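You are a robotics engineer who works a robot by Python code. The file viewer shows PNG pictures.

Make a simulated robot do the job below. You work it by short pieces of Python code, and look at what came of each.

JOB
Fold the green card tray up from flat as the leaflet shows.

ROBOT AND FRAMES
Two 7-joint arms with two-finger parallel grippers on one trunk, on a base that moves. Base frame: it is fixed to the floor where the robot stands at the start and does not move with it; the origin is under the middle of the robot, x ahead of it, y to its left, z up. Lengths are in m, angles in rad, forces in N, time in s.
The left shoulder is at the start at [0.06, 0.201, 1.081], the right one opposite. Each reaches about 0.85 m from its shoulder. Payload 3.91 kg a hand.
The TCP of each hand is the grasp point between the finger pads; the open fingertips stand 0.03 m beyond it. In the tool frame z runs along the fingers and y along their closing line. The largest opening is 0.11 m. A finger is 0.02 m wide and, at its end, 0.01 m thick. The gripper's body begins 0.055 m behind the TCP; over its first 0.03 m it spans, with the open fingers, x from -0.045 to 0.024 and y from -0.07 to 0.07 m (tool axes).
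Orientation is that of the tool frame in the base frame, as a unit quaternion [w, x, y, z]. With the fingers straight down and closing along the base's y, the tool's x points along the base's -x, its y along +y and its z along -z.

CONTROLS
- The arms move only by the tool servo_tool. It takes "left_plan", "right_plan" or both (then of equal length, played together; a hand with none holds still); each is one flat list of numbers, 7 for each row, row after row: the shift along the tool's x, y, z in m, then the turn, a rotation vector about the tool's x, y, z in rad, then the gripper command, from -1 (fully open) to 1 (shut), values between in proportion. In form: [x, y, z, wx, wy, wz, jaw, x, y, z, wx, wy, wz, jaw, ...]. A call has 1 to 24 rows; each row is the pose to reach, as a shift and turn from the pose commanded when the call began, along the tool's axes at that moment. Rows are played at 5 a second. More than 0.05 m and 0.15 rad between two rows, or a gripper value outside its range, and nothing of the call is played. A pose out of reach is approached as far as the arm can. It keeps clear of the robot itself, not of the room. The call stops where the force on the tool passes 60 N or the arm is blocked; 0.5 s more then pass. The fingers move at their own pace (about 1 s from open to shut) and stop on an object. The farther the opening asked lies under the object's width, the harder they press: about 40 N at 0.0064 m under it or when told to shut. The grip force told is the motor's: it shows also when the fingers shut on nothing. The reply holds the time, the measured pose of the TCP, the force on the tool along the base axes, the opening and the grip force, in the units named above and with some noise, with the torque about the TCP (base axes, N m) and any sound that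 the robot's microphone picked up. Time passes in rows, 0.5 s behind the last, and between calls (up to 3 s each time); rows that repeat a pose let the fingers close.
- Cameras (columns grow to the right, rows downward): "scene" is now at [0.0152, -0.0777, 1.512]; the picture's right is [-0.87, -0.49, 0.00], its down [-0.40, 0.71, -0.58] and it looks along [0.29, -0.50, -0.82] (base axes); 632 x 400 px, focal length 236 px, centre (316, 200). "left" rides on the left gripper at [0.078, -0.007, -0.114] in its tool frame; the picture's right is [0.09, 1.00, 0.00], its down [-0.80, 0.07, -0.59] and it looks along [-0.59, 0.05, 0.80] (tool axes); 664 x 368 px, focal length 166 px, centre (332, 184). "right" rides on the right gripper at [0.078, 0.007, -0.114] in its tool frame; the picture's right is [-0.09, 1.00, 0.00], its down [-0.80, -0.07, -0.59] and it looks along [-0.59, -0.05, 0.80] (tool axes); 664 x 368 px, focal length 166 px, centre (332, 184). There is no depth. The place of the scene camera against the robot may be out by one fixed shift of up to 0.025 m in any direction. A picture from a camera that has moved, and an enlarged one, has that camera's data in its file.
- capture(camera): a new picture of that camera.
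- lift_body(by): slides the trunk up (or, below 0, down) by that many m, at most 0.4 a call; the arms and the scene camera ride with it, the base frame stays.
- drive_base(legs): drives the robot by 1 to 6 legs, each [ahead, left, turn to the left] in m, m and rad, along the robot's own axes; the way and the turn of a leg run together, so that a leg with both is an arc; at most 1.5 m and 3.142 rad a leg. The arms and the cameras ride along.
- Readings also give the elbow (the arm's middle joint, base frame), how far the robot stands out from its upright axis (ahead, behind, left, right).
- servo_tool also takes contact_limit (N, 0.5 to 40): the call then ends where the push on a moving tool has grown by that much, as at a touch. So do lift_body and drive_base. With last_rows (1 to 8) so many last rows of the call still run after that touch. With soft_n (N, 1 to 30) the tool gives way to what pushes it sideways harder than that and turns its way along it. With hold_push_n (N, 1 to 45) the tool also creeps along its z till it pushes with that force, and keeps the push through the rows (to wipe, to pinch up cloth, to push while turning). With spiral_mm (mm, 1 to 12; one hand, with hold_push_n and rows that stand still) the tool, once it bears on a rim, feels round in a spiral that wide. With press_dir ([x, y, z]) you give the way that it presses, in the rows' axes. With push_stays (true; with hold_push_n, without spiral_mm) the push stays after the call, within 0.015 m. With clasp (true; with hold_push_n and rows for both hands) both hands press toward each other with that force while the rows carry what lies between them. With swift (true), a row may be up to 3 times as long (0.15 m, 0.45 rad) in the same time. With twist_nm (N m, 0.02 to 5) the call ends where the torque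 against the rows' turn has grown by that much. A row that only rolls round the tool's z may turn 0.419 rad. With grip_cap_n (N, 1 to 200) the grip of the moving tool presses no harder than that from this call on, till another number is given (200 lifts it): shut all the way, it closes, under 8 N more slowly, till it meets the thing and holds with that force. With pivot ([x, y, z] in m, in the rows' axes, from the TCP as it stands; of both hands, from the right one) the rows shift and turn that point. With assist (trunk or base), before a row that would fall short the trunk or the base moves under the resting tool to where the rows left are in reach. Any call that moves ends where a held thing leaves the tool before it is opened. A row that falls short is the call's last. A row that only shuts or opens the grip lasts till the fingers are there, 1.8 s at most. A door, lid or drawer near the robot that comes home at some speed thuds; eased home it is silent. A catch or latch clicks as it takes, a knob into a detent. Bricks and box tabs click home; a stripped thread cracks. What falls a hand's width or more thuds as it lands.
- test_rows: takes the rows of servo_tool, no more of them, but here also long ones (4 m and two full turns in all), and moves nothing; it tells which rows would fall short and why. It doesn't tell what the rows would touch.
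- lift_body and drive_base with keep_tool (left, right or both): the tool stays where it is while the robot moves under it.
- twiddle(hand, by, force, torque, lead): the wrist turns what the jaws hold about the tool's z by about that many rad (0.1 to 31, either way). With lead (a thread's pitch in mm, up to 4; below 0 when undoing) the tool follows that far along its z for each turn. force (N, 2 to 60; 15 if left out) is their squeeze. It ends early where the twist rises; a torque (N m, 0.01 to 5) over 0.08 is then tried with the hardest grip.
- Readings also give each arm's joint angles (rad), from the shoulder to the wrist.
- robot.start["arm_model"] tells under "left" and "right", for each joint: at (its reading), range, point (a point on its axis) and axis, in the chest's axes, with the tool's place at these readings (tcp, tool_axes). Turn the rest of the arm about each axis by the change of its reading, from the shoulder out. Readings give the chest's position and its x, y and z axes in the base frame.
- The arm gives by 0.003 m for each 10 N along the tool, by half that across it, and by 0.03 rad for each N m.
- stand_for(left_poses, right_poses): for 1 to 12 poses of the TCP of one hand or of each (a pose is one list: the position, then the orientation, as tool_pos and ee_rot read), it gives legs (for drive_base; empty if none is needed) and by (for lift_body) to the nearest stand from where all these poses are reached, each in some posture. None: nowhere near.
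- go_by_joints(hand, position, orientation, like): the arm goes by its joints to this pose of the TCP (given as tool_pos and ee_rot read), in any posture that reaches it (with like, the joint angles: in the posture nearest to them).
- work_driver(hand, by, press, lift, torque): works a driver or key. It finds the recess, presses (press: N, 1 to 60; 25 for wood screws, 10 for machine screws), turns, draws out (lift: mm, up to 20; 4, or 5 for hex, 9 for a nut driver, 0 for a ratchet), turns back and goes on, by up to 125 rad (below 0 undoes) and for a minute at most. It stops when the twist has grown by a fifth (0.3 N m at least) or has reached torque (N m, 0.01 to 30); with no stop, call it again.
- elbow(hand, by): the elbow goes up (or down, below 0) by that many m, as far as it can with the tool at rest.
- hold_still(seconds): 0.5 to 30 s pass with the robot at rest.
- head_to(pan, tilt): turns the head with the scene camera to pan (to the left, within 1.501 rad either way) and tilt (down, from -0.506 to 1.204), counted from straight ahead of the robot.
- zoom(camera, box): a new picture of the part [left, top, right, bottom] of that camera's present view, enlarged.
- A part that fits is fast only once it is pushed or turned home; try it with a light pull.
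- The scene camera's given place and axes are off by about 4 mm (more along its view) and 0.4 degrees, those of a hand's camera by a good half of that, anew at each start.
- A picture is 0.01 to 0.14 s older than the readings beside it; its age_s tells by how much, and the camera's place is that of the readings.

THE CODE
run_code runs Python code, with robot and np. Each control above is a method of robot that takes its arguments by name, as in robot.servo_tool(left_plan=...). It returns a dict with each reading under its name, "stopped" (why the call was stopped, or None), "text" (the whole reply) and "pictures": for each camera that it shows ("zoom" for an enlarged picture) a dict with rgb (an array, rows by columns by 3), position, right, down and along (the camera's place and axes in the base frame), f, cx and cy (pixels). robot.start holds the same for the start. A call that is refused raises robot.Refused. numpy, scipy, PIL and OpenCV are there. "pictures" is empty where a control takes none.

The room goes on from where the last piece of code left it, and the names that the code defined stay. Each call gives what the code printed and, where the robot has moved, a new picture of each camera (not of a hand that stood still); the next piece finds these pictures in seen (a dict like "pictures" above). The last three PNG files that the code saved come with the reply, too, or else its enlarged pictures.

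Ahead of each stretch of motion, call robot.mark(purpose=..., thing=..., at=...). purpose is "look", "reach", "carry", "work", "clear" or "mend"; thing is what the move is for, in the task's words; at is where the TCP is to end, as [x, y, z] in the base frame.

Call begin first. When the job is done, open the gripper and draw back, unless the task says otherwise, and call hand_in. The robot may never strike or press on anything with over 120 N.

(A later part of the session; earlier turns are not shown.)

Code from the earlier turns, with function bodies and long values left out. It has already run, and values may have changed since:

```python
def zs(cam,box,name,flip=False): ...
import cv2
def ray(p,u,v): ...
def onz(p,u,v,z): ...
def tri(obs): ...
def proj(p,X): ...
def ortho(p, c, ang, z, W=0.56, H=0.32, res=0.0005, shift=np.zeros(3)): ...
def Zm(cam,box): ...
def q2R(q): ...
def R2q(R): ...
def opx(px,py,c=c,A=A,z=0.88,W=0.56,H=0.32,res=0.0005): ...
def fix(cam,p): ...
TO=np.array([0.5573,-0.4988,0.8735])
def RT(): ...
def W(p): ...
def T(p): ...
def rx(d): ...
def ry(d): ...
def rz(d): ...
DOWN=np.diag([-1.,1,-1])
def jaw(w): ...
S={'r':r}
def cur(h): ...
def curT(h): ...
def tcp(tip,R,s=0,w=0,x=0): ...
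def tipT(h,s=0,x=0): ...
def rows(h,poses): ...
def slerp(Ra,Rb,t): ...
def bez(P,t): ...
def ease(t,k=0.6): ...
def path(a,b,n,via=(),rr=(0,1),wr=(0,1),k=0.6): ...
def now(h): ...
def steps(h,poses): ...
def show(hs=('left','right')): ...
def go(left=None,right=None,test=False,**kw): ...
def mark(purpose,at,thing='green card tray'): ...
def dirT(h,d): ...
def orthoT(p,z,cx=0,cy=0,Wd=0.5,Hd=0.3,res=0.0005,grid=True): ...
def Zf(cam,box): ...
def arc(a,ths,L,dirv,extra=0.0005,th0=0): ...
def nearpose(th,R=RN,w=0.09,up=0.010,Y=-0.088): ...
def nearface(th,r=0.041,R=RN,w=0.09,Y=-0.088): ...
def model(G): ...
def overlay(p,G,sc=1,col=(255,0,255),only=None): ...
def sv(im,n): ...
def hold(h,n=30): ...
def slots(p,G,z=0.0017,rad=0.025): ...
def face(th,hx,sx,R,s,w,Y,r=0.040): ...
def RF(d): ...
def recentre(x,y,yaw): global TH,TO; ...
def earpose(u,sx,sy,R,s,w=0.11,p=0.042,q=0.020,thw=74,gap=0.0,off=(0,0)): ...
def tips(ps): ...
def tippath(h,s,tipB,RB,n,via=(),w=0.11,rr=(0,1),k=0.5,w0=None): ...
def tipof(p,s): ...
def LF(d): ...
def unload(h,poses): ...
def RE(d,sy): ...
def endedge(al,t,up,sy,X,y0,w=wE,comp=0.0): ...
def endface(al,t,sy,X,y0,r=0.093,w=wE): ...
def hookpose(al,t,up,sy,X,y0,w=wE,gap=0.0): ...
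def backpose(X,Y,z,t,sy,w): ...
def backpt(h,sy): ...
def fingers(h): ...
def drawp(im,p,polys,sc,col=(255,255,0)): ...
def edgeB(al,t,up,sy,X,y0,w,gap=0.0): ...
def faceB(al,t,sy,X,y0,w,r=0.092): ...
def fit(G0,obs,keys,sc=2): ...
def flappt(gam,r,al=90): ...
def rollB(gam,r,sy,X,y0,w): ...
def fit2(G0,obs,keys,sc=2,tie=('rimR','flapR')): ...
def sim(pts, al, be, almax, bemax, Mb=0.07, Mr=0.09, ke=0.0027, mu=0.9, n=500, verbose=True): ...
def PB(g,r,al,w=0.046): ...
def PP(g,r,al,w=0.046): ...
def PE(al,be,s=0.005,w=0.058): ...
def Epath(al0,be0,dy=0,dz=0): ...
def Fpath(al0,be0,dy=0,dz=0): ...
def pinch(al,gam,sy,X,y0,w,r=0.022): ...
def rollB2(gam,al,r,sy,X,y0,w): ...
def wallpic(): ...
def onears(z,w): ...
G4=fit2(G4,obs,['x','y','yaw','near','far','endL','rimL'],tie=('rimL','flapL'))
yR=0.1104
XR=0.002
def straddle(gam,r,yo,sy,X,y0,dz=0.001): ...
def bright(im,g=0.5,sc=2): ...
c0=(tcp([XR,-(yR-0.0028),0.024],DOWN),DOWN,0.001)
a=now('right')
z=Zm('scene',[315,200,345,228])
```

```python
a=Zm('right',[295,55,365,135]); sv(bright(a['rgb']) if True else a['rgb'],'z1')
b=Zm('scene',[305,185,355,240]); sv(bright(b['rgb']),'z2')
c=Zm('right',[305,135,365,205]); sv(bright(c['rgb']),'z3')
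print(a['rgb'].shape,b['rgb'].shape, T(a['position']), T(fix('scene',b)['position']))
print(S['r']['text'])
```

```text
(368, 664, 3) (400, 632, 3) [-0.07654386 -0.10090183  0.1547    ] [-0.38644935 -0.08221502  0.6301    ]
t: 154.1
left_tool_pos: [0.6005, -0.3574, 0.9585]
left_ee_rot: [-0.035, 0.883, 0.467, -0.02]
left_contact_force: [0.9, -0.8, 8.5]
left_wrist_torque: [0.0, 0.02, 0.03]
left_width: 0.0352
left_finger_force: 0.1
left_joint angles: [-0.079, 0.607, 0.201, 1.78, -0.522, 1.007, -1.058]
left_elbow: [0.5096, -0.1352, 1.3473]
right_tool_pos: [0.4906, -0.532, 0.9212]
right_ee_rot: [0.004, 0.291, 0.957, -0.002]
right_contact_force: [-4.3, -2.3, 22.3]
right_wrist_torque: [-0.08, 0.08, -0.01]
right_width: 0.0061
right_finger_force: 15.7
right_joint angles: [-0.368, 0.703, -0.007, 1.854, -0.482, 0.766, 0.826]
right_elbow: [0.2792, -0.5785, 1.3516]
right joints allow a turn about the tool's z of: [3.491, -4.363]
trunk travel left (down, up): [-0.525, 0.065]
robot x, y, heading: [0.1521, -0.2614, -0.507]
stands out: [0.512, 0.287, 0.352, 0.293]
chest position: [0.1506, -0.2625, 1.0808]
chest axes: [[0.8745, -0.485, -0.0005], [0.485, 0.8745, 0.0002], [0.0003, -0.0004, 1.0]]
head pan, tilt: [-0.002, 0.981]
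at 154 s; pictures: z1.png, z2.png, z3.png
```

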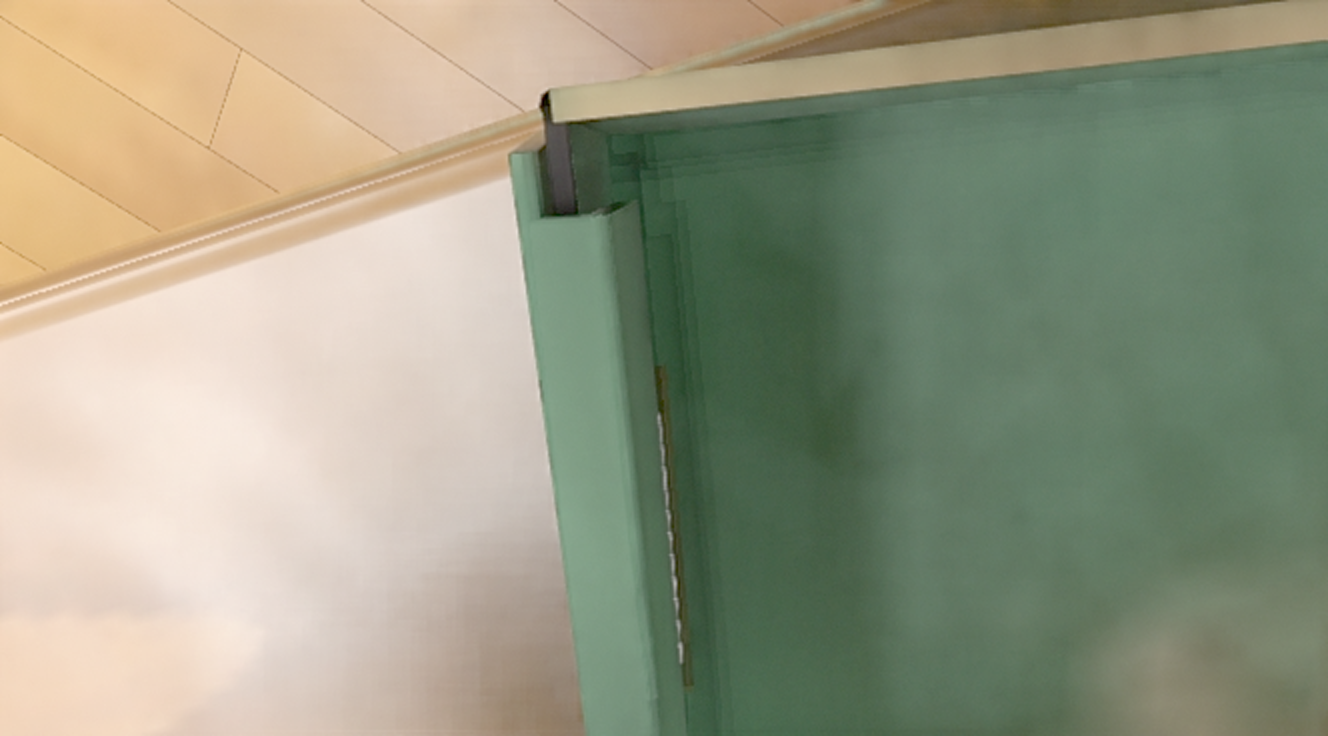

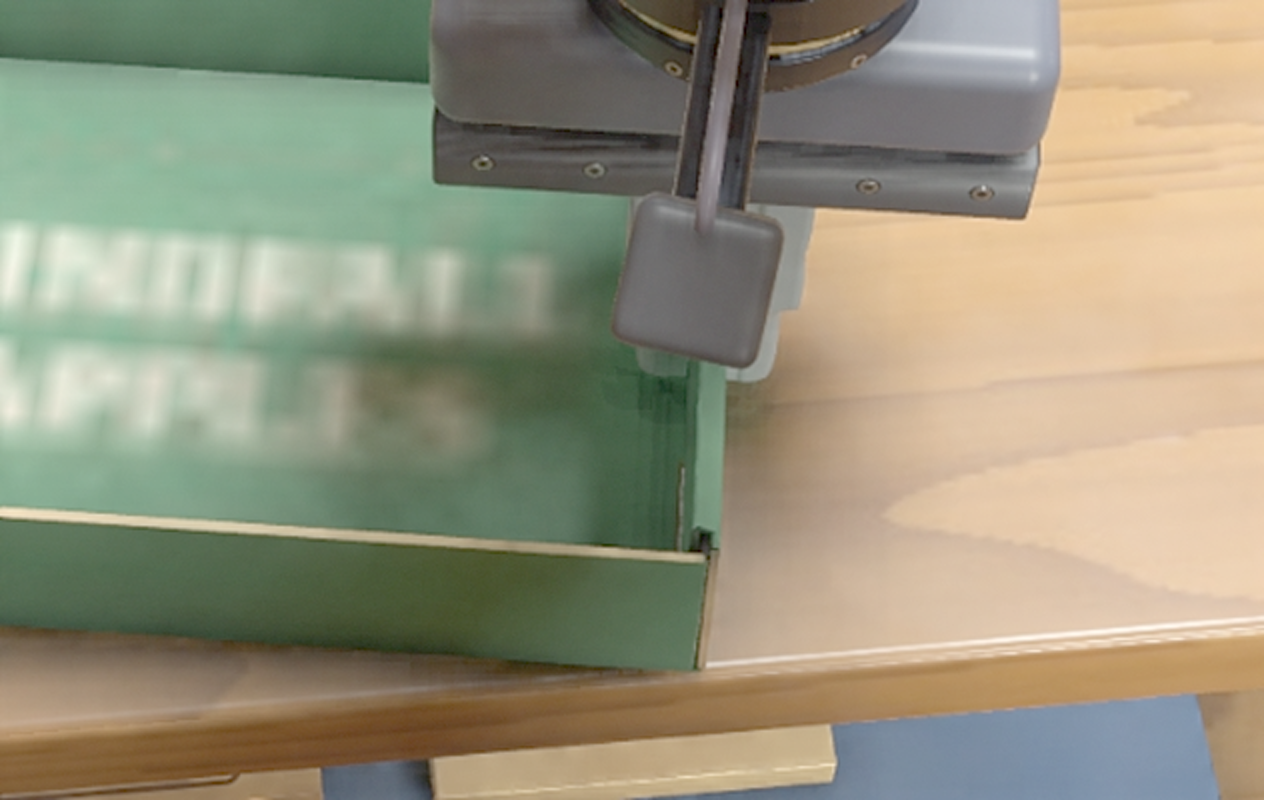

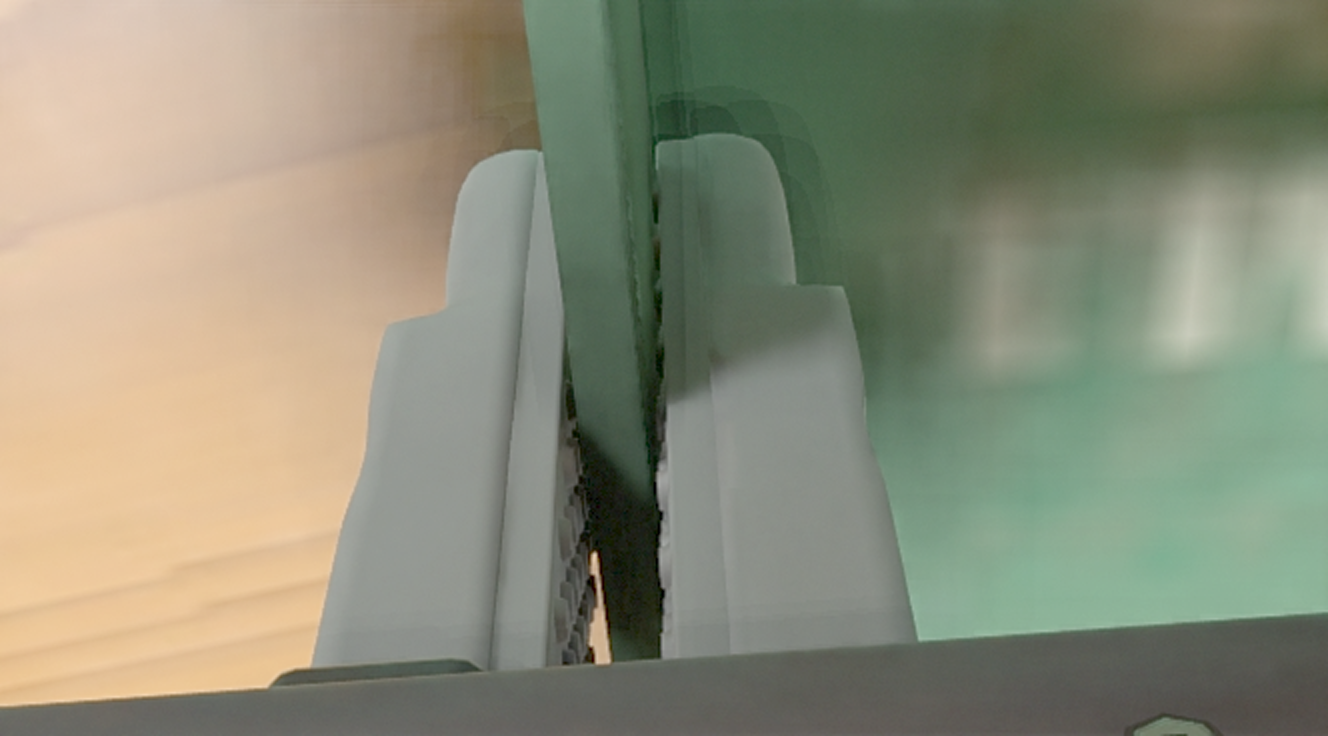

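```python
a=Zm('left',[388,32,452,68]); sv(bright(a['rgb']),'z1')
b=Zm('right',[316,88,346,128]); sv(bright(b['rgb']),'z2')
c=Zm('right',[540,55,610,125]); sv(bright(c['rgb']),'z3')
```

```text
at 154 s; pictures: z1.png, z2.png, z3.png
```

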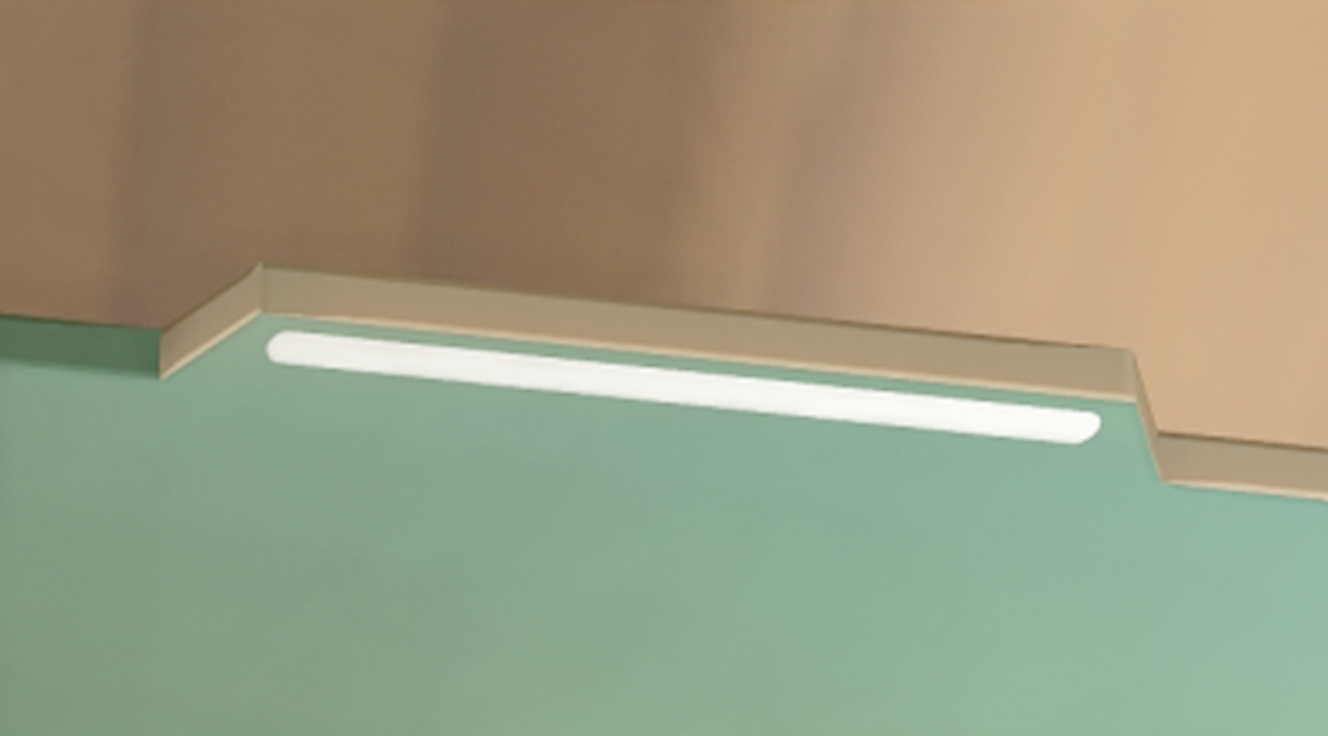

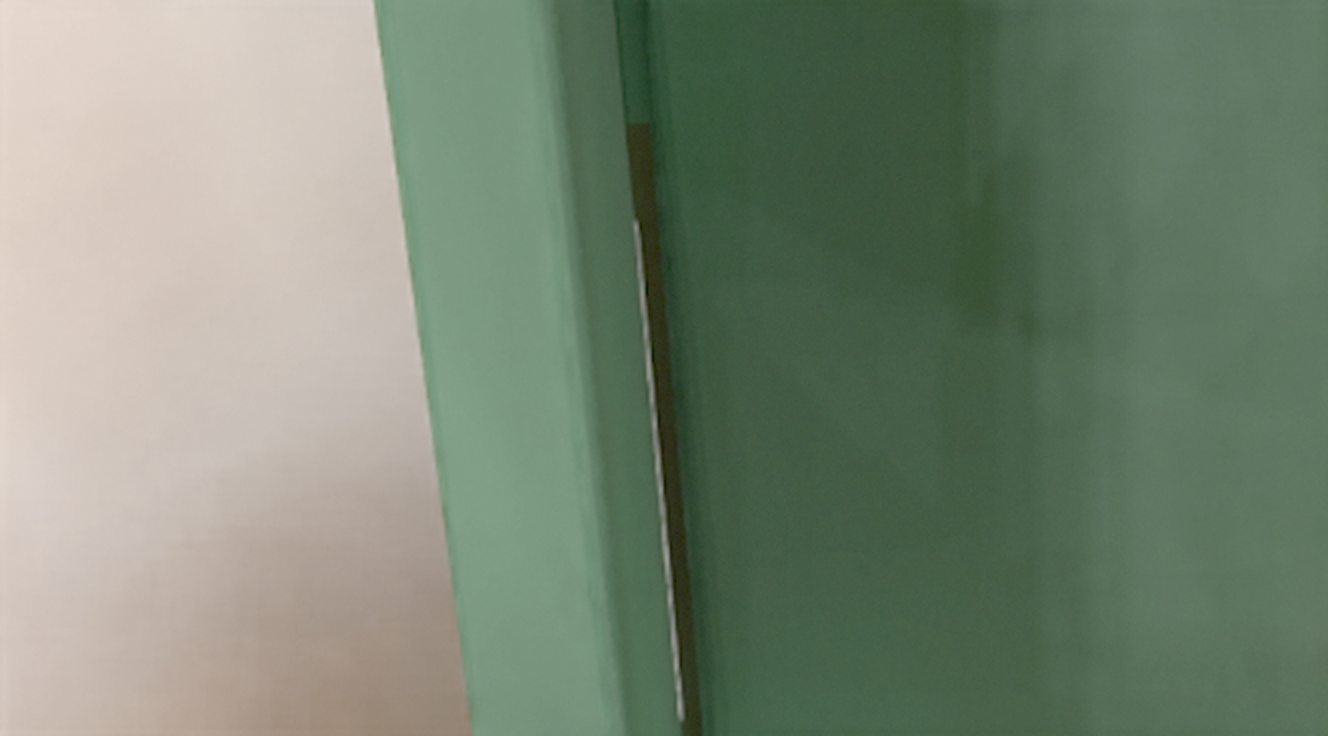

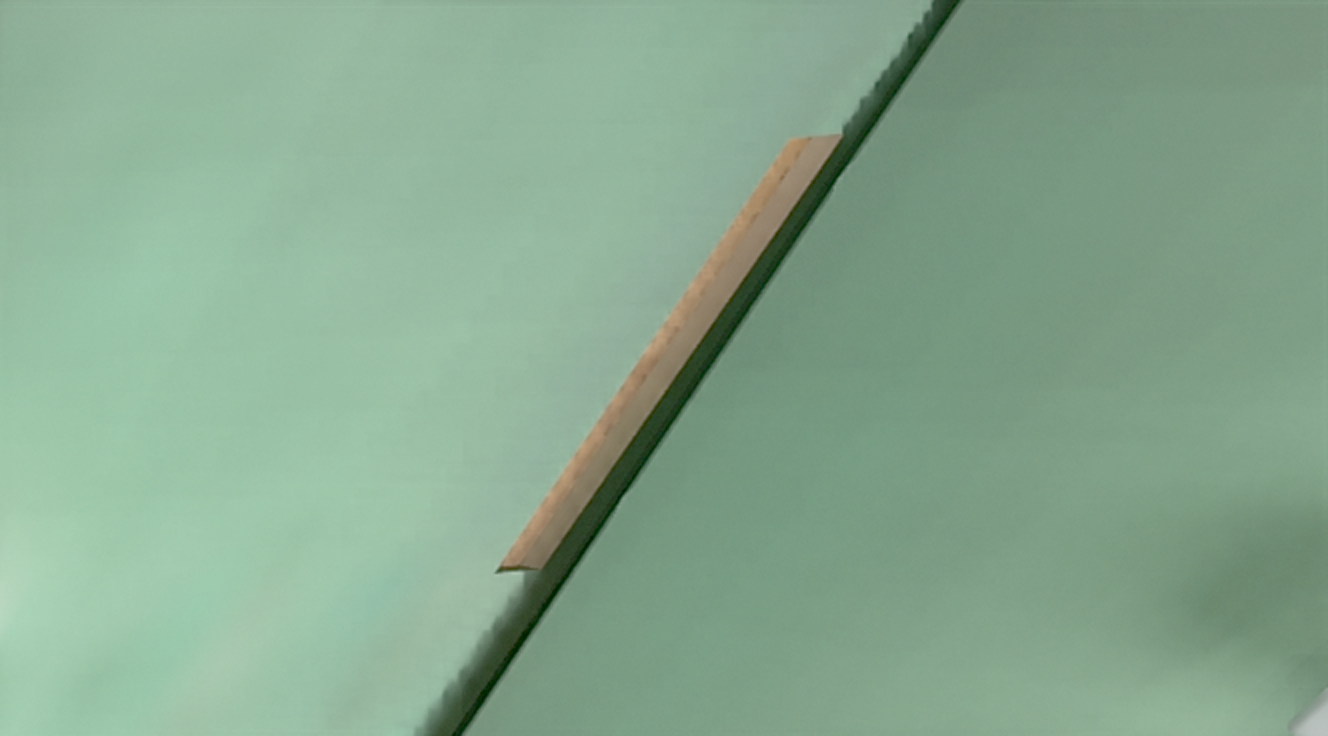

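```python
b=Zm('right',[312,92,352,136])
im=b['rgb']; print(im.shape,b['f'],b['cx'],b['cy'])
big=bright(im,0.5,3)
x0,x1=750,1150
sv(cv2.resize(big[:, x0:x1],None,fx=1,fy=1),'z1')
# profiles along the slot
g=im.astype(float)
def ray(p,u,v):
    d=p['along']+p['right']*(u-p['cx'])/p['f']+p['down']*(v-p['cy'])/p['f']
    return RT().T@d
def onz(p,u,v,z):
    o=T(p['position']); d=ray(p,u,v); return o+d*(z-o[2])/d[2]
for v in range(0,368,6):
    row=g[v,270:360]
    wh=row[:,0]+row[:,2]
    br=row[:,0]-row[:,1]*0.8
    print(v,int(np.argmax(br))+270,round(br.max(),1),int(np.argmax(row[:,2]-0.75*row[:,1]))+270,round((row[:,2]-0.75*row[:,1]).max(),1),end=' | ')
```

```text
(368, 664, 3) 1392.7 332.0 769.5
0 301 -8.4 271 -2.2 | 6 302 -7.2 270 -3.8 | 12 303 -7.2 272 -3.0 | 18 301 -8.2 272 -4.0 | 24 312 0.0 272 -3.2 | 30 314 2.8 274 -4.5 | 36 313 1.2 278 -3.0 | 42 315 2.8 275 -4.0 | 48 316 1.8 275 -3.2 | 54 317 1.8 276 -3.0 | 60 314 1.8 277 -2.2 | 66 314 2.0 310 -0.5 | 72 311 9.6 311 8.8 | 78 312 7.6 312 4.8 | 84 312 7.0 312 5.0 | 90 313 8.8 313 8.5 | 96 314 6.8 313 6.0 | 102 314 10.6 314 10.8 | 108 315 2.6 314 2.5 | 114 315 7.6 315 7.2 | 120 316 11.0 316 7.8 | 126 316 11.4 316 11.5 | 132 317 10.6 317 8.5 | 138 317 14.8 317 13.8 | 144 318 8.8 318 8.2 | 150 318 7.0 318 7.0 | 156 320 6.4 319 3.2 | 162 320 6.6 319 2.8 | 168 320 10.2 320 9.0 | 174 321 6.2 320 5.5 | 180 321 17.8 321 17.2 | 186 321 10.6 321 9.0 | 192 322 15.0 322 14.8 | 198 323 6.6 323 5.8 | 204 323 10.6 323 10.8 | 210 324 15.6 324 13.5 | 216 324 11.2 324 10.5 | 222 325 15.0 325 15.0 | 228 325 19.0 325 19.2 | 234 326 13.4 326 11.8 | 240 327 6.2 327 3.2 | 246 327 9.4 327 9.5 | 252 328 7.0 328 5.5 | 258 328 14.8 328 16.2 | 264 329 9.4 328 9.2 | 270 329 15.0 329 15.2 | 276 330 12.2 330 11.2 | 282 331 5.0 331 1.8 | 288 331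 9.0 331 8.0 | 294 331 2.0 331 2.8 | 300 338 -0.2 289 -1.2 | 306 339 1.6 279 -1.5 | 312 337 3.0 296 -1.2 | 318 335 -2.2 293 -0.8 | 324 332 -9.2 274 -0.8 | 330 332 -10.4 273 -1.5 | 336 289 -9.8 289 -1.2 | 342 308 -10.0 283 -0.8 | 348 308 -10.2 295 -1.2 | 354 284 -10.4 299 -1.0 | 360 335 -10.0 270 -1.5 | 366 336 -9.4 284 -0.2 |
at 154 s; pictures: z1.png
```

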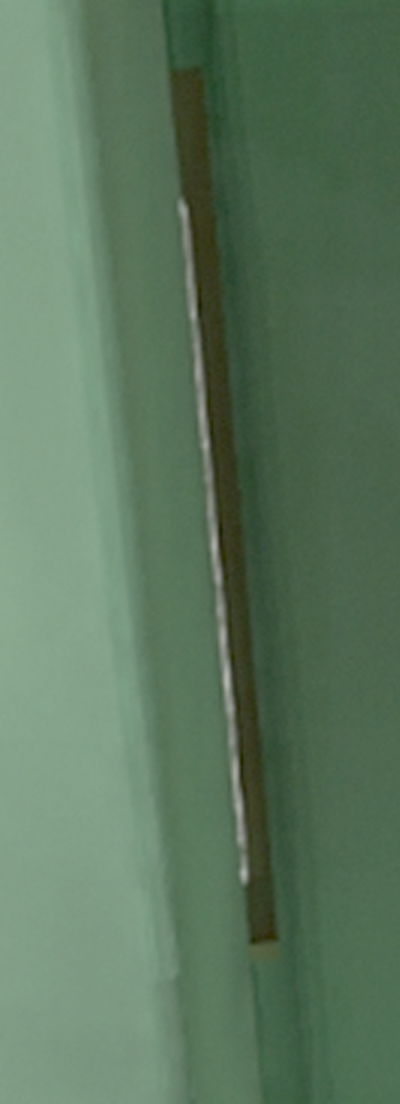

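```python
pts={'sn':(312,23.3),'sf':(338,319.4),'sfb':(338,314),'cn':(311,66),'cf':(331.5,295)}
for z in (0.0017,0.0,0.003,0.005):
    print(z,{k:(onz(b,*v,z)[:2]*1000).round(2) for k,v in pts.items()})
print(T(b['position']))
```

```text
0.0017 {'sn': array([ -53.24, -105.09]), 'sf': array([ -23.92, -105.09]), 'sfb': array([ -24.52, -105.04]), 'cn': array([ -49.47, -105.56]), 'cf': array([ -26.66, -105.57])}
0.0 {'sn': array([ -52.98, -105.13]), 'sf': array([ -23.34, -105.14]), 'sfb': array([ -23.94, -105.09]), 'cn': array([ -49.17, -105.61]), 'cf': array([ -26.11, -105.62])}
0.003 {'sn': array([ -53.44, -105.05]), 'sf': array([ -24.37, -105.06]), 'sfb': array([ -24.96, -105.01]), 'cn': array([ -49.7 , -105.52]), 'cf': array([ -27.09, -105.53])}
0.005 {'sn': array([ -53.74, -105.  ]), 'sf': array([ -25.06, -105.  ]), 'sfb': array([ -25.64, -104.95]), 'cn': array([ -50.06, -105.46]), 'cf': array([ -27.74, -105.47])}
[-0.07654386 -0.10090183  0.1547    ]
at 154 s; pictures: none, as the robot has not moved
```

```python
def lockpose(yaw,psi,w,K,sy=-1,lean=0):
    # finger A (inner) holds the flap with its pad corner K; finger B goes over the rim
    R=rx(sy*lean)@rz(-sy*yaw)@rx(sy*psi)@DOWN
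    return (np.asarray(K,float)-R@np.array([0.01,-sy*w/2,0.03]),R,w)
def Bedge(p,sy=-1): return [(p[0]+p[1]@np.array([x,sy*p[2]/2,0.03])) for x in (-0.01,0.01)]
YF=-0.1052
seq=[(2,1,0.016,(-0.008,YF+0.001,0.014),0),(7,3,0.026,(-0.009,YF+0.0015,0.017),0),(14,6,0.037,(-0.011,YF+0.0015,0.020),0.5),(22,9,0.048,(-0.013,YF+0.0015,0.023),1),(30,12,0.058,(-0.015,YF+0.0015,0.025),1.5),(38,15,0.067,(-0.018,YF+0.0015,0.027),2),(46,17.5,0.074,(-0.021,YF+0.001,0.029),2.5),(54,20,0.079,(-0.024,YF+0.001,0.031),3),(62,21.5,0.08,(-0.026,YF+0.0005,0.032),3.5),(69.5,22,0.08,(-0.027,YF,0.032),4),(76,22,0.08,(-0.028,YF,0.032),4),(80,22,0.08,(-0.028,YF,0.031),4)]
PL=[lockpose(a,b,w,K,-1,l) for a,b,w,K,l in seq]
for p in PL: print((np.array(Bedge(p))*1000).round(1).tolist())
mark('work',[0.0026,-0.1083,0.044],'green card tray, right end tabs')
pR,RR,_=now('right'); pL,RL,_=now('left')
FR=RT().T@np.array(S['r']['right_contact_force']); dR=FR*np.array([0.00015,0.00015,0.00038])
print(FR,dR)
r=go(right=[(pR+dR*f,RR,w) for f,w in ((0.5,0.001),(0.9,0.0095),(1,0.0095),(1,0.0095))],left=[(pL+np.array([0,0,-dz]),RL,w) for dz,w in ((0,0.0365),(0.002,0.0365),(0.005,0.032),(0.007,0.032))],grip_cap_n=200)
go(right=PL,test=True)
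```

```text
[[12.5, -119.5, 14.3], [-7.4, -120.2, 14.3]]
[[14.0, -127.0, 18.4], [-5.8, -129.5, 18.4]]
[[17.3, -134.5, 24.1], [-2.1, -139.4, 24.2]]
[[23.3, -140.0, 31.1], [4.8, -147.5, 31.3]]
[[30.7, -142.5, 38.1], [13.4, -152.5, 38.3]]
[[37.6, -141.8, 45.7], [21.8, -154.1, 46.1]]
[[43.7, -137.8, 52.7], [29.8, -152.2, 53.4]]
[[47.8, -130.2, 59.4], [36.1, -146.4, 60.3]]
[[49.1, -120.2, 62.3], [39.7, -137.8, 63.4]]
[[49.5, -110.3, 62.4], [42.5, -129.0, 63.7]]
[[48.8, -101.7, 61.8], [44.0, -121.0, 63.1]]
[[48.5, -96.3, 60.4], [45.0, -116.0, 61.8]]
[-2.29074845 -4.30493572 22.3       ] [-0.00034361 -0.00064574  0.008474  ]
left tip [-4.3 98.3 45.7] w 0.0307 g 0.0 F [ 0.8  0.1 18.3] M [0.06 0.13 0.03] z [-0.079 -0.003 -0.997] y [ 0.997 -0.003 -0.079]
right tip [   2.1 -108.2   11.8] w 0.0095 g 0.7 F [-0.1  0.8 -0.1] M [ 0.02  0.   -0.01] z [ 0.009 -0.001 -1.   ] y [-0.008  1.    -0.002]
t 155.3 stopped None ["left joints allow a turn about the tool's z of: [2.269, -5.411]", "right joints allow a turn about the tool's z of: [3.491, -4.363]"]
[(np.float64(0.0056), np.float64(0.152))]
every row is in reach
at 155 s; pictures: scene, right, left
```

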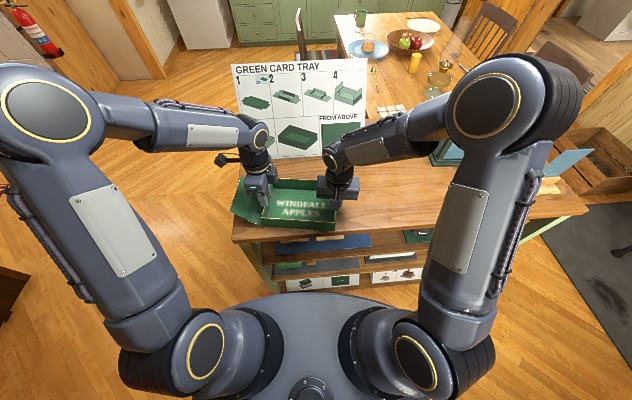

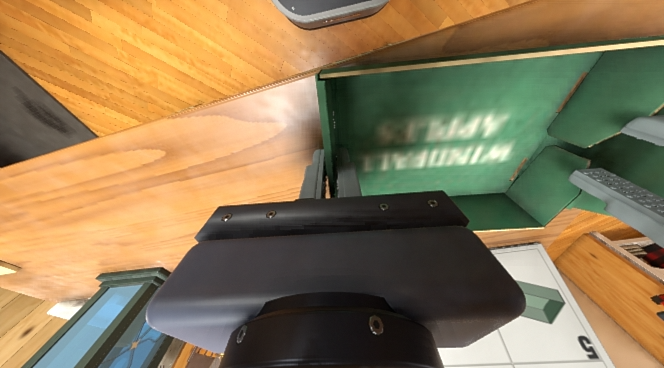

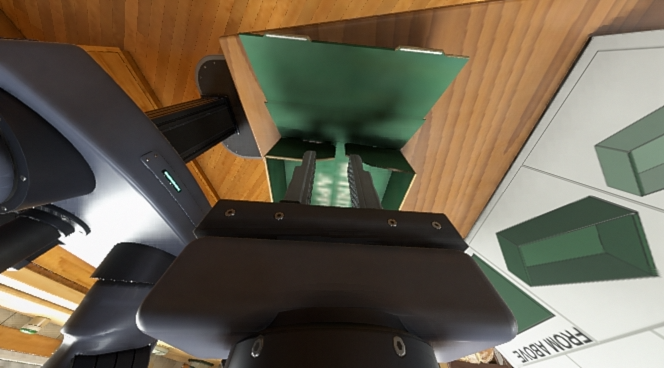

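```python
a=Zm('right',[295,60,365,140]); sv(bright(a['rgb']),'z1')
b=Zm('scene',[318,203,350,236]); sv(bright(b['rgb']),'z2')
c=Zm('right',[305,135,365,205]); sv(bright(c['rgb']),'z3')
```

```text
at 155 s; pictures: z1.png, z2.png, z3.png
```

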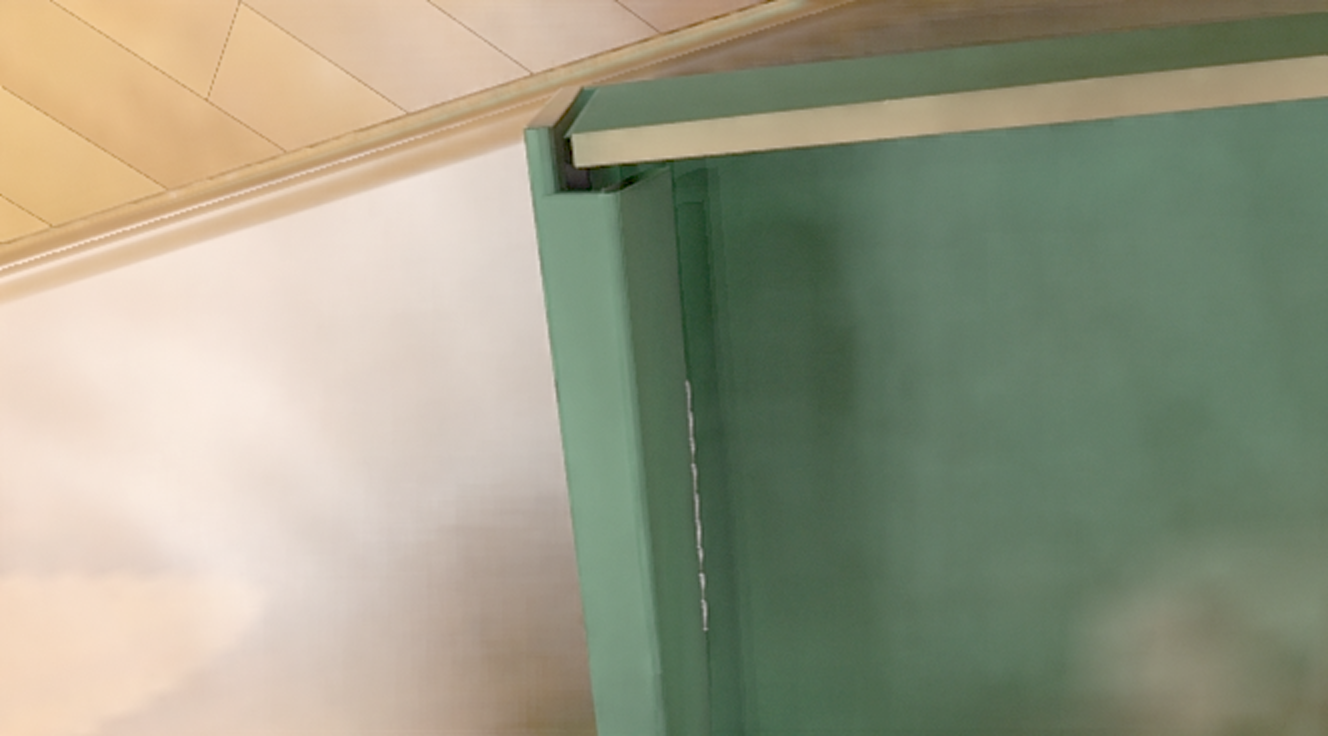

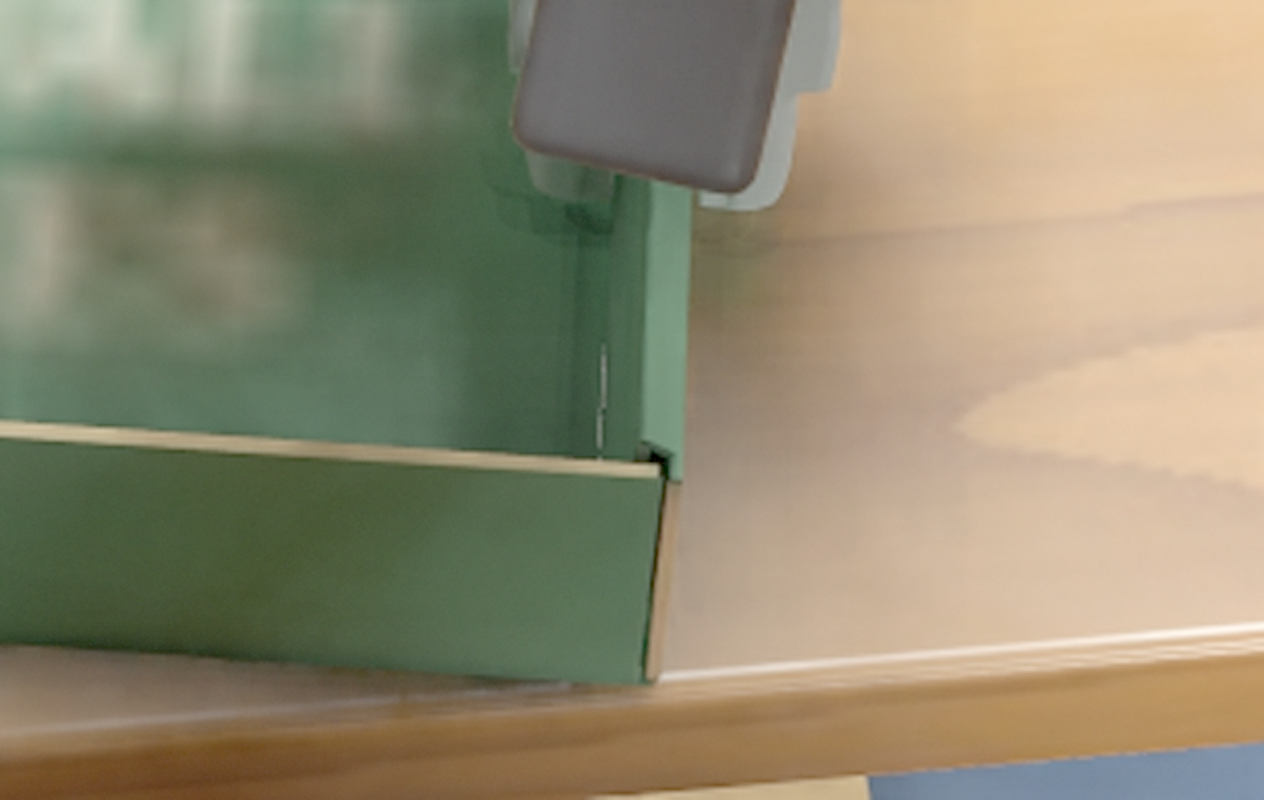

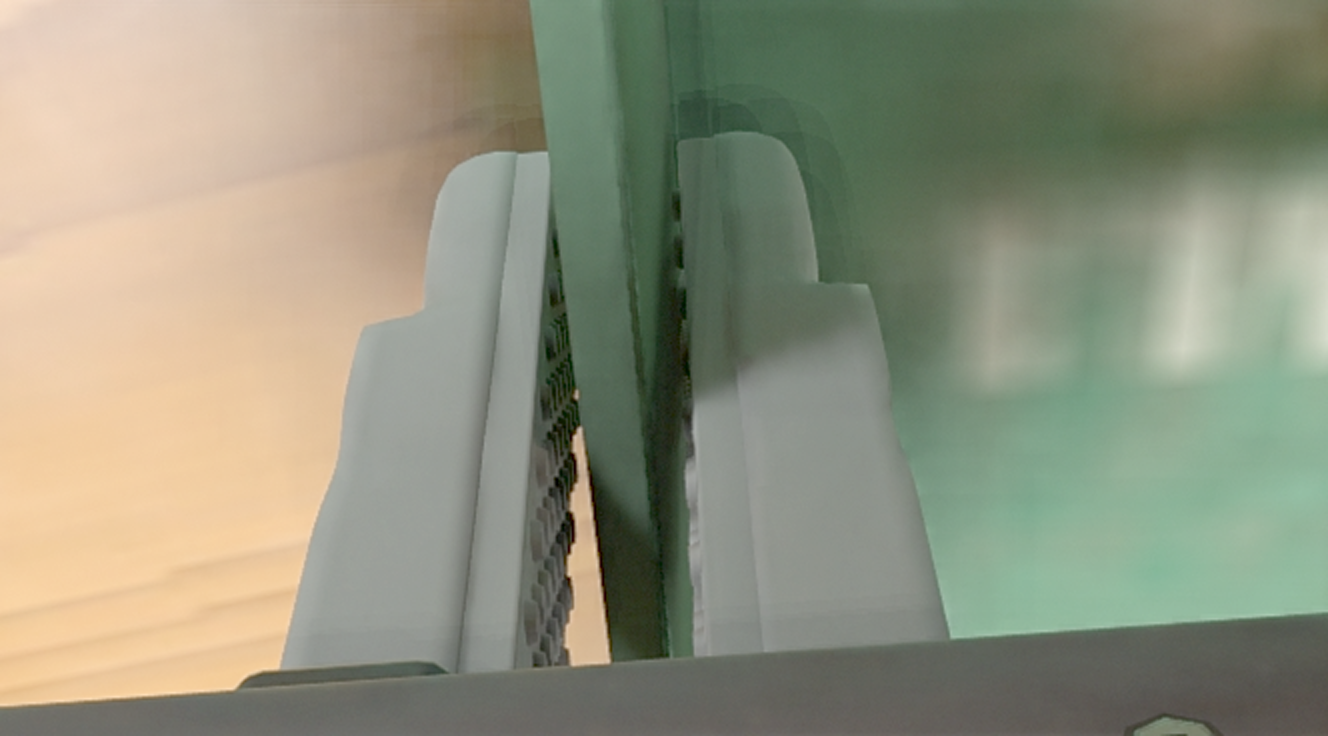

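```python
def resample(seq,n):
    A=np.array([[a,b,w,*K,l] for a,b,w,K,l in seq]); s=np.linspace(0,len(A)-1,n)
    B=np.array([np.interp(s,np.arange(len(A)),A[:,j]) for j in range(A.shape[1])]).T
    return [(r[0],r[1],r[2],r[3:6],r[6]) for r in B]
seq2=resample([(3,1.3,0.019,(-0.008,YF+0.001,0.014),0)]+seq[1:],13)
PL=[lockpose(a,b,w,K,-1,l) for a,b,w,K,l in seq2]
print(steps('right',PL))
mark('work',PL[-1][0],'green card tray, right end tabs')
r=go(right=PL)
show(['left'])
print((np.array(Bedge((*curT('right'),S['r']['right_width'])))*1000).round(1))
```

```text
(np.float64(0.005), np.float64(0.139))
right tip [  16.4 -105.    48.7] w 0.0818 g 0.2 F [14.3 -6.3  7.2] M [ 1.06 -0.25 -3.13] z [ 0.37  -0.133 -0.92 ] y [-0.89   0.235 -0.392]
t 158.2 stopped None ["right joints allow a turn about the tool's z of: [4.712, -3.142]"]
left tip [-5.6 98.3 45.4] w 0.0308 g 0.0 F [-5.3  1.8 22.8] M [0.05 0.24 0.08] z [-0.089  0.002 -0.996] y [ 0.996 -0.003 -0.089]
t 158.2 stopped None ["right joints allow a turn about the tool's z of: [4.712, -3.142]"]
[[  55.5 -105.    64.4]
 [  50.1 -124.3   65.1]]
at 158 s; pictures: scene, right
```

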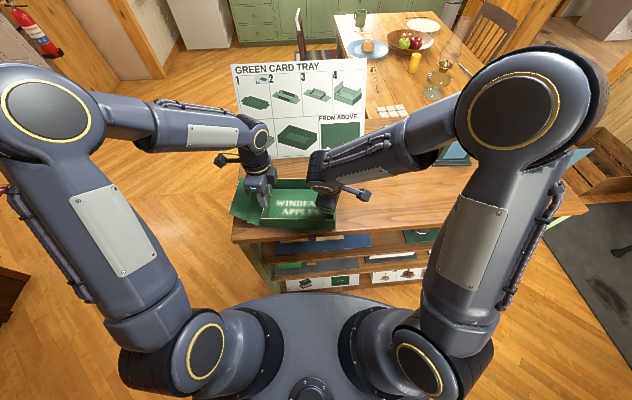

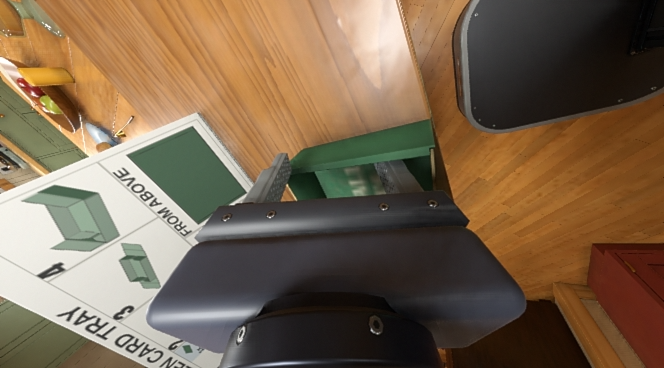

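```python
a=Zm('right',[265,105,455,215]); sv(bright(a['rgb']),'z1')
b=Zm('scene',[290,170,370,240]); sv(bright(b['rgb']),'z2')
c=Zm('left',[200,100,460,240]); sv(bright(c['rgb']),'z3')
print(S['r']['text'])
print(curT('right'),PL[-1])
```

```text
t: 158.2
left_tool_pos: [0.601, -0.3574, 0.9553]
left_ee_rot: [-0.04, 0.882, 0.469, -0.02]
left_contact_force: [-3.4, 4.5, 22.8]
left_wrist_torque: [0.17, 0.17, 0.08]
left_width: 0.0308
left_finger_force: 0.0
left_joint angles: [-0.077, 0.611, 0.197, 1.784, -0.522, 1.007, -1.054]
left_elbow: [0.5085, -0.1377, 1.3455]
right_tool_pos: [0.4969, -0.5275, 0.9563]
right_ee_rot: [0.055, -0.343, 0.918, -0.193]
right_contact_force: [8.4, -13.2, 7.2]
right_wrist_torque: [0.74, -0.8, -3.13]
right_width: 0.0818
right_finger_force: 0.2
right_joint angles: [-0.517, 0.621, 0.047, 2.012, -1.07, 0.771, 0.161]
right_elbow: [0.2521, -0.5509, 1.3723]
right joints allow a turn about the tool's z of: [4.712, -3.142]
trunk travel left (down, up): [-0.525, 0.065]
robot x, y, heading: [0.1522, -0.2615, -0.507]
stands out: [0.513, 0.287, 0.351, 0.297]
chest position: [0.1531, -0.263, 1.0814]
chest axes: [[0.8742, -0.4855, -0.0016], [0.4855, 0.8742, 0.0006], [0.0011, -0.0013, 1.0]]
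head pan, tilt: [-0.002, 0.981]
(array([ 0.00530281, -0.10104821,  0.0763    ]), array([[-0.26798348, -0.88957508,  0.36992032],
       [-0.96291175,  0.23479726, -0.13293309],
       [ 0.03139769, -0.39182449, -0.91950408]])) (array([-0.00080707, -0.09686807,  0.07332167]), array([[-0.17364818, -0.91309785,  0.36891548],
       [-0.98240881,  0.13448035, -0.12956837],
       [ 0.06869672, -0.38492513, -0.92038764]]), np.float64(0.08))
at 158 s; pictures: z1.png, z2.png, z3.png
```

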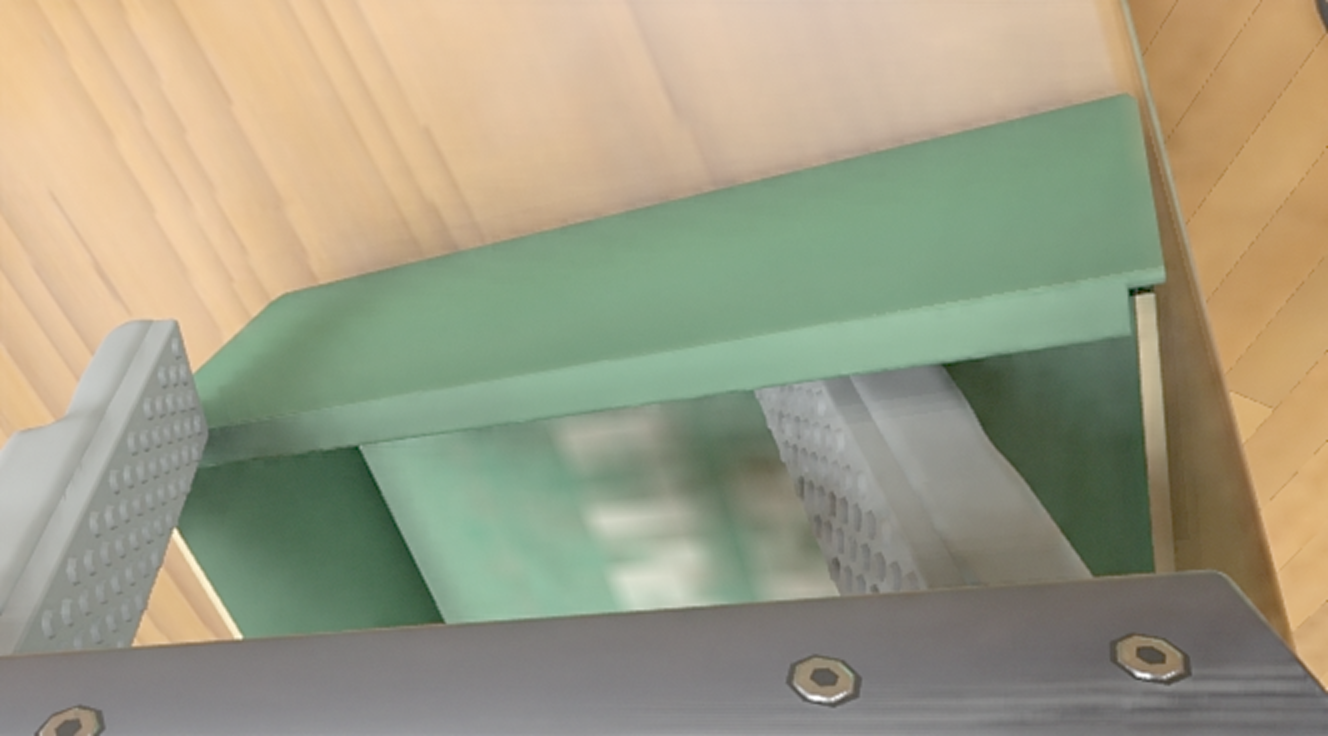

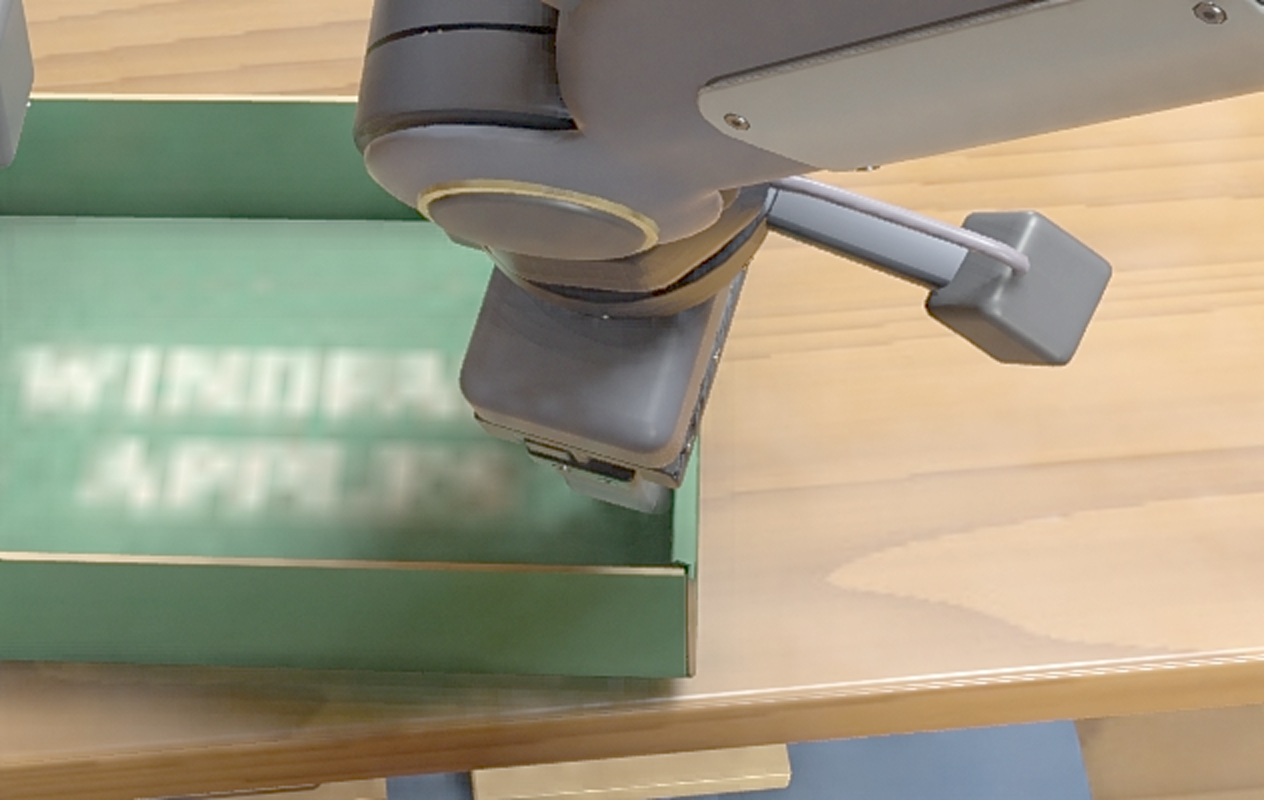

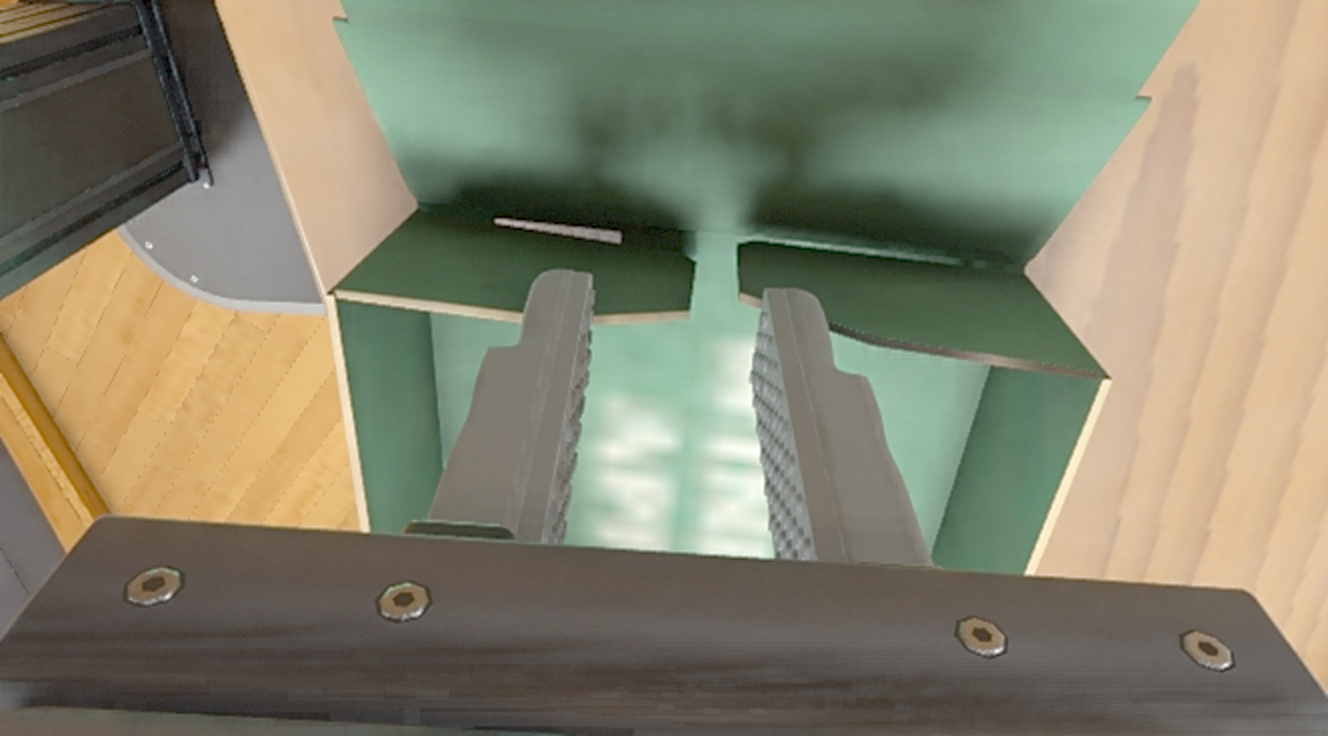

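```python
af=fix('right',a); bf=fix('scene',b)
def tri(obs):
    A=np.zeros((3,3)); B=np.zeros(3)
    for p,u,v in obs:
        o=T(p['position']); d=ray(p,u,v); d/=np.linalg.norm(d); M=np.eye(3)-np.outer(d,d); wgt=1/np.linalg.norm(o-np.array([0,-0.1,0.03]))**2
        A+=M*wgt; B+=wgt*M@o
    return np.linalg.solve(A,B)
print('near bottom',tri([(af,1130/2,93/2),(bf,695/2,676/2)])*1000)
print('near top',tri([(af,1165/2,270/2),(bf,698/2,577/2)])*1000)
from scipy.optimize import least_squares
def pr(p,X): return proj(p,np.atleast_2d(X)@RT().T+TO)[0]
def res(q):
    Rr=rz(q[3])@rx(q[4])@ry(q[5]); o=np.array([q[0],q[1],q[2]])
    P=lambda x,y,z:o+Rr@np.array([x,y,z])
    return np.r_[pr(af,P(-0.0705,0,0.001))-[565,46.5],pr(af,P(0.0705,0,0.001))-[141.5,147.5],pr(af,P(-0.0705,0,0.0535))-[582.5,135],
       0.7*(pr(bf,P(-0.0705,0,0.001))-[347.5,338]),0.7*(pr(bf,P(-0.0705,0,0.0535))-[349,288.5])]
s=least_squares(res,[0,-0.11,0.01,0,-2,0],x_scale=[.001,.001,.001,1,1,1]); print(s.x,res(s.x).round(1))
```

```text
near bottom [ -66.5419283  -111.26966974    8.23282172]
near top [ -67.35625628 -108.18627671   63.01310466]
[ 0.00412961 -0.11091758  0.01074068  0.76220815 -4.12709046 -1.09682271] [-0.3 -0.7  0.7 -0.3  0.9 -1.1 -1.8 -3.6 -3.3 -2.8]
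at 158 s; pictures: none, as the robot has not moved
```

```python
def relc(h,poses,cmd):
    # poses meant as commanded poses, while the standing command is cmd (not the measured pose)
    pm,Rm=curT(h); pc,Rc=cmd[0],cmd[1]
    return [(pm+Rm@(Rc.T@(p-pc)),Rm@(Rc.T@R),w) for p,R,w in poses]
CMD={'right':PL[-1]}
sq=[(73.5,22.5,0.08,(-0.026,YF,0.031),4),(68,24,0.081,(-0.025,YF-0.0003,0.0275),4),(65,26,0.083,(-0.025,YF-0.0006,0.024),4),(65,28,0.084,(-0.025,YF-0.0008,0.0215),4)]
P2=[lockpose(a,b_,w,K,-1,l) for a,b_,w,K,l in sq]
mark('mend',P2[-1][0],'green card tray, right end')
r=go(right=relc('right',P2,CMD['right'])); CMD['right']=P2[-1]
show(['left'])
def KB(h='right',sy=-1):
    p,R=curT(h); w=S['r'][h+'_width']
    print('K',((p+R@np.array([0.01,-sy*w/2,0.03]))*1000).round(1),'B',(np.array(Bedge((p,R,w),sy))*1000).round(1).tolist())
KB()
a=Zm('right',[265,105,455,215]); sv(bright(a['rgb']),'z1')
b=Zm('scene',[290,170,370,240]); sv(bright(b['rgb']),'z2')
```

```text
right tip [  13.1 -111.2   42.7] w 0.0845 g 0.9 F [-0.8  2.4  0.3] M [ 0.12  0.01 -0.04] z [ 0.419 -0.259 -0.87 ] y [-0.801  0.346 -0.489]
t 160.0 stopped None ["right joints allow a turn about the tool's z of: [4.363, -3.491]"]
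left tip [-5.3 97.7 45.3] w 0.0307 g 0.0 F [-4.4 -1.  17.5] M [0.02 0.11 0.06] z [-0.083 -0.003 -0.997] y [ 0.997 -0.006 -0.083]
t 160.0 stopped None ["right joints allow a turn about the tool's z of: [4.363, -3.491]"]
K [ -25.  -105.6   22.7] B [[51.2, -116.8, 62.7], [42.6, -134.8, 64.0]]
at 160 s; pictures: scene, right, z1.png, z2.png
```

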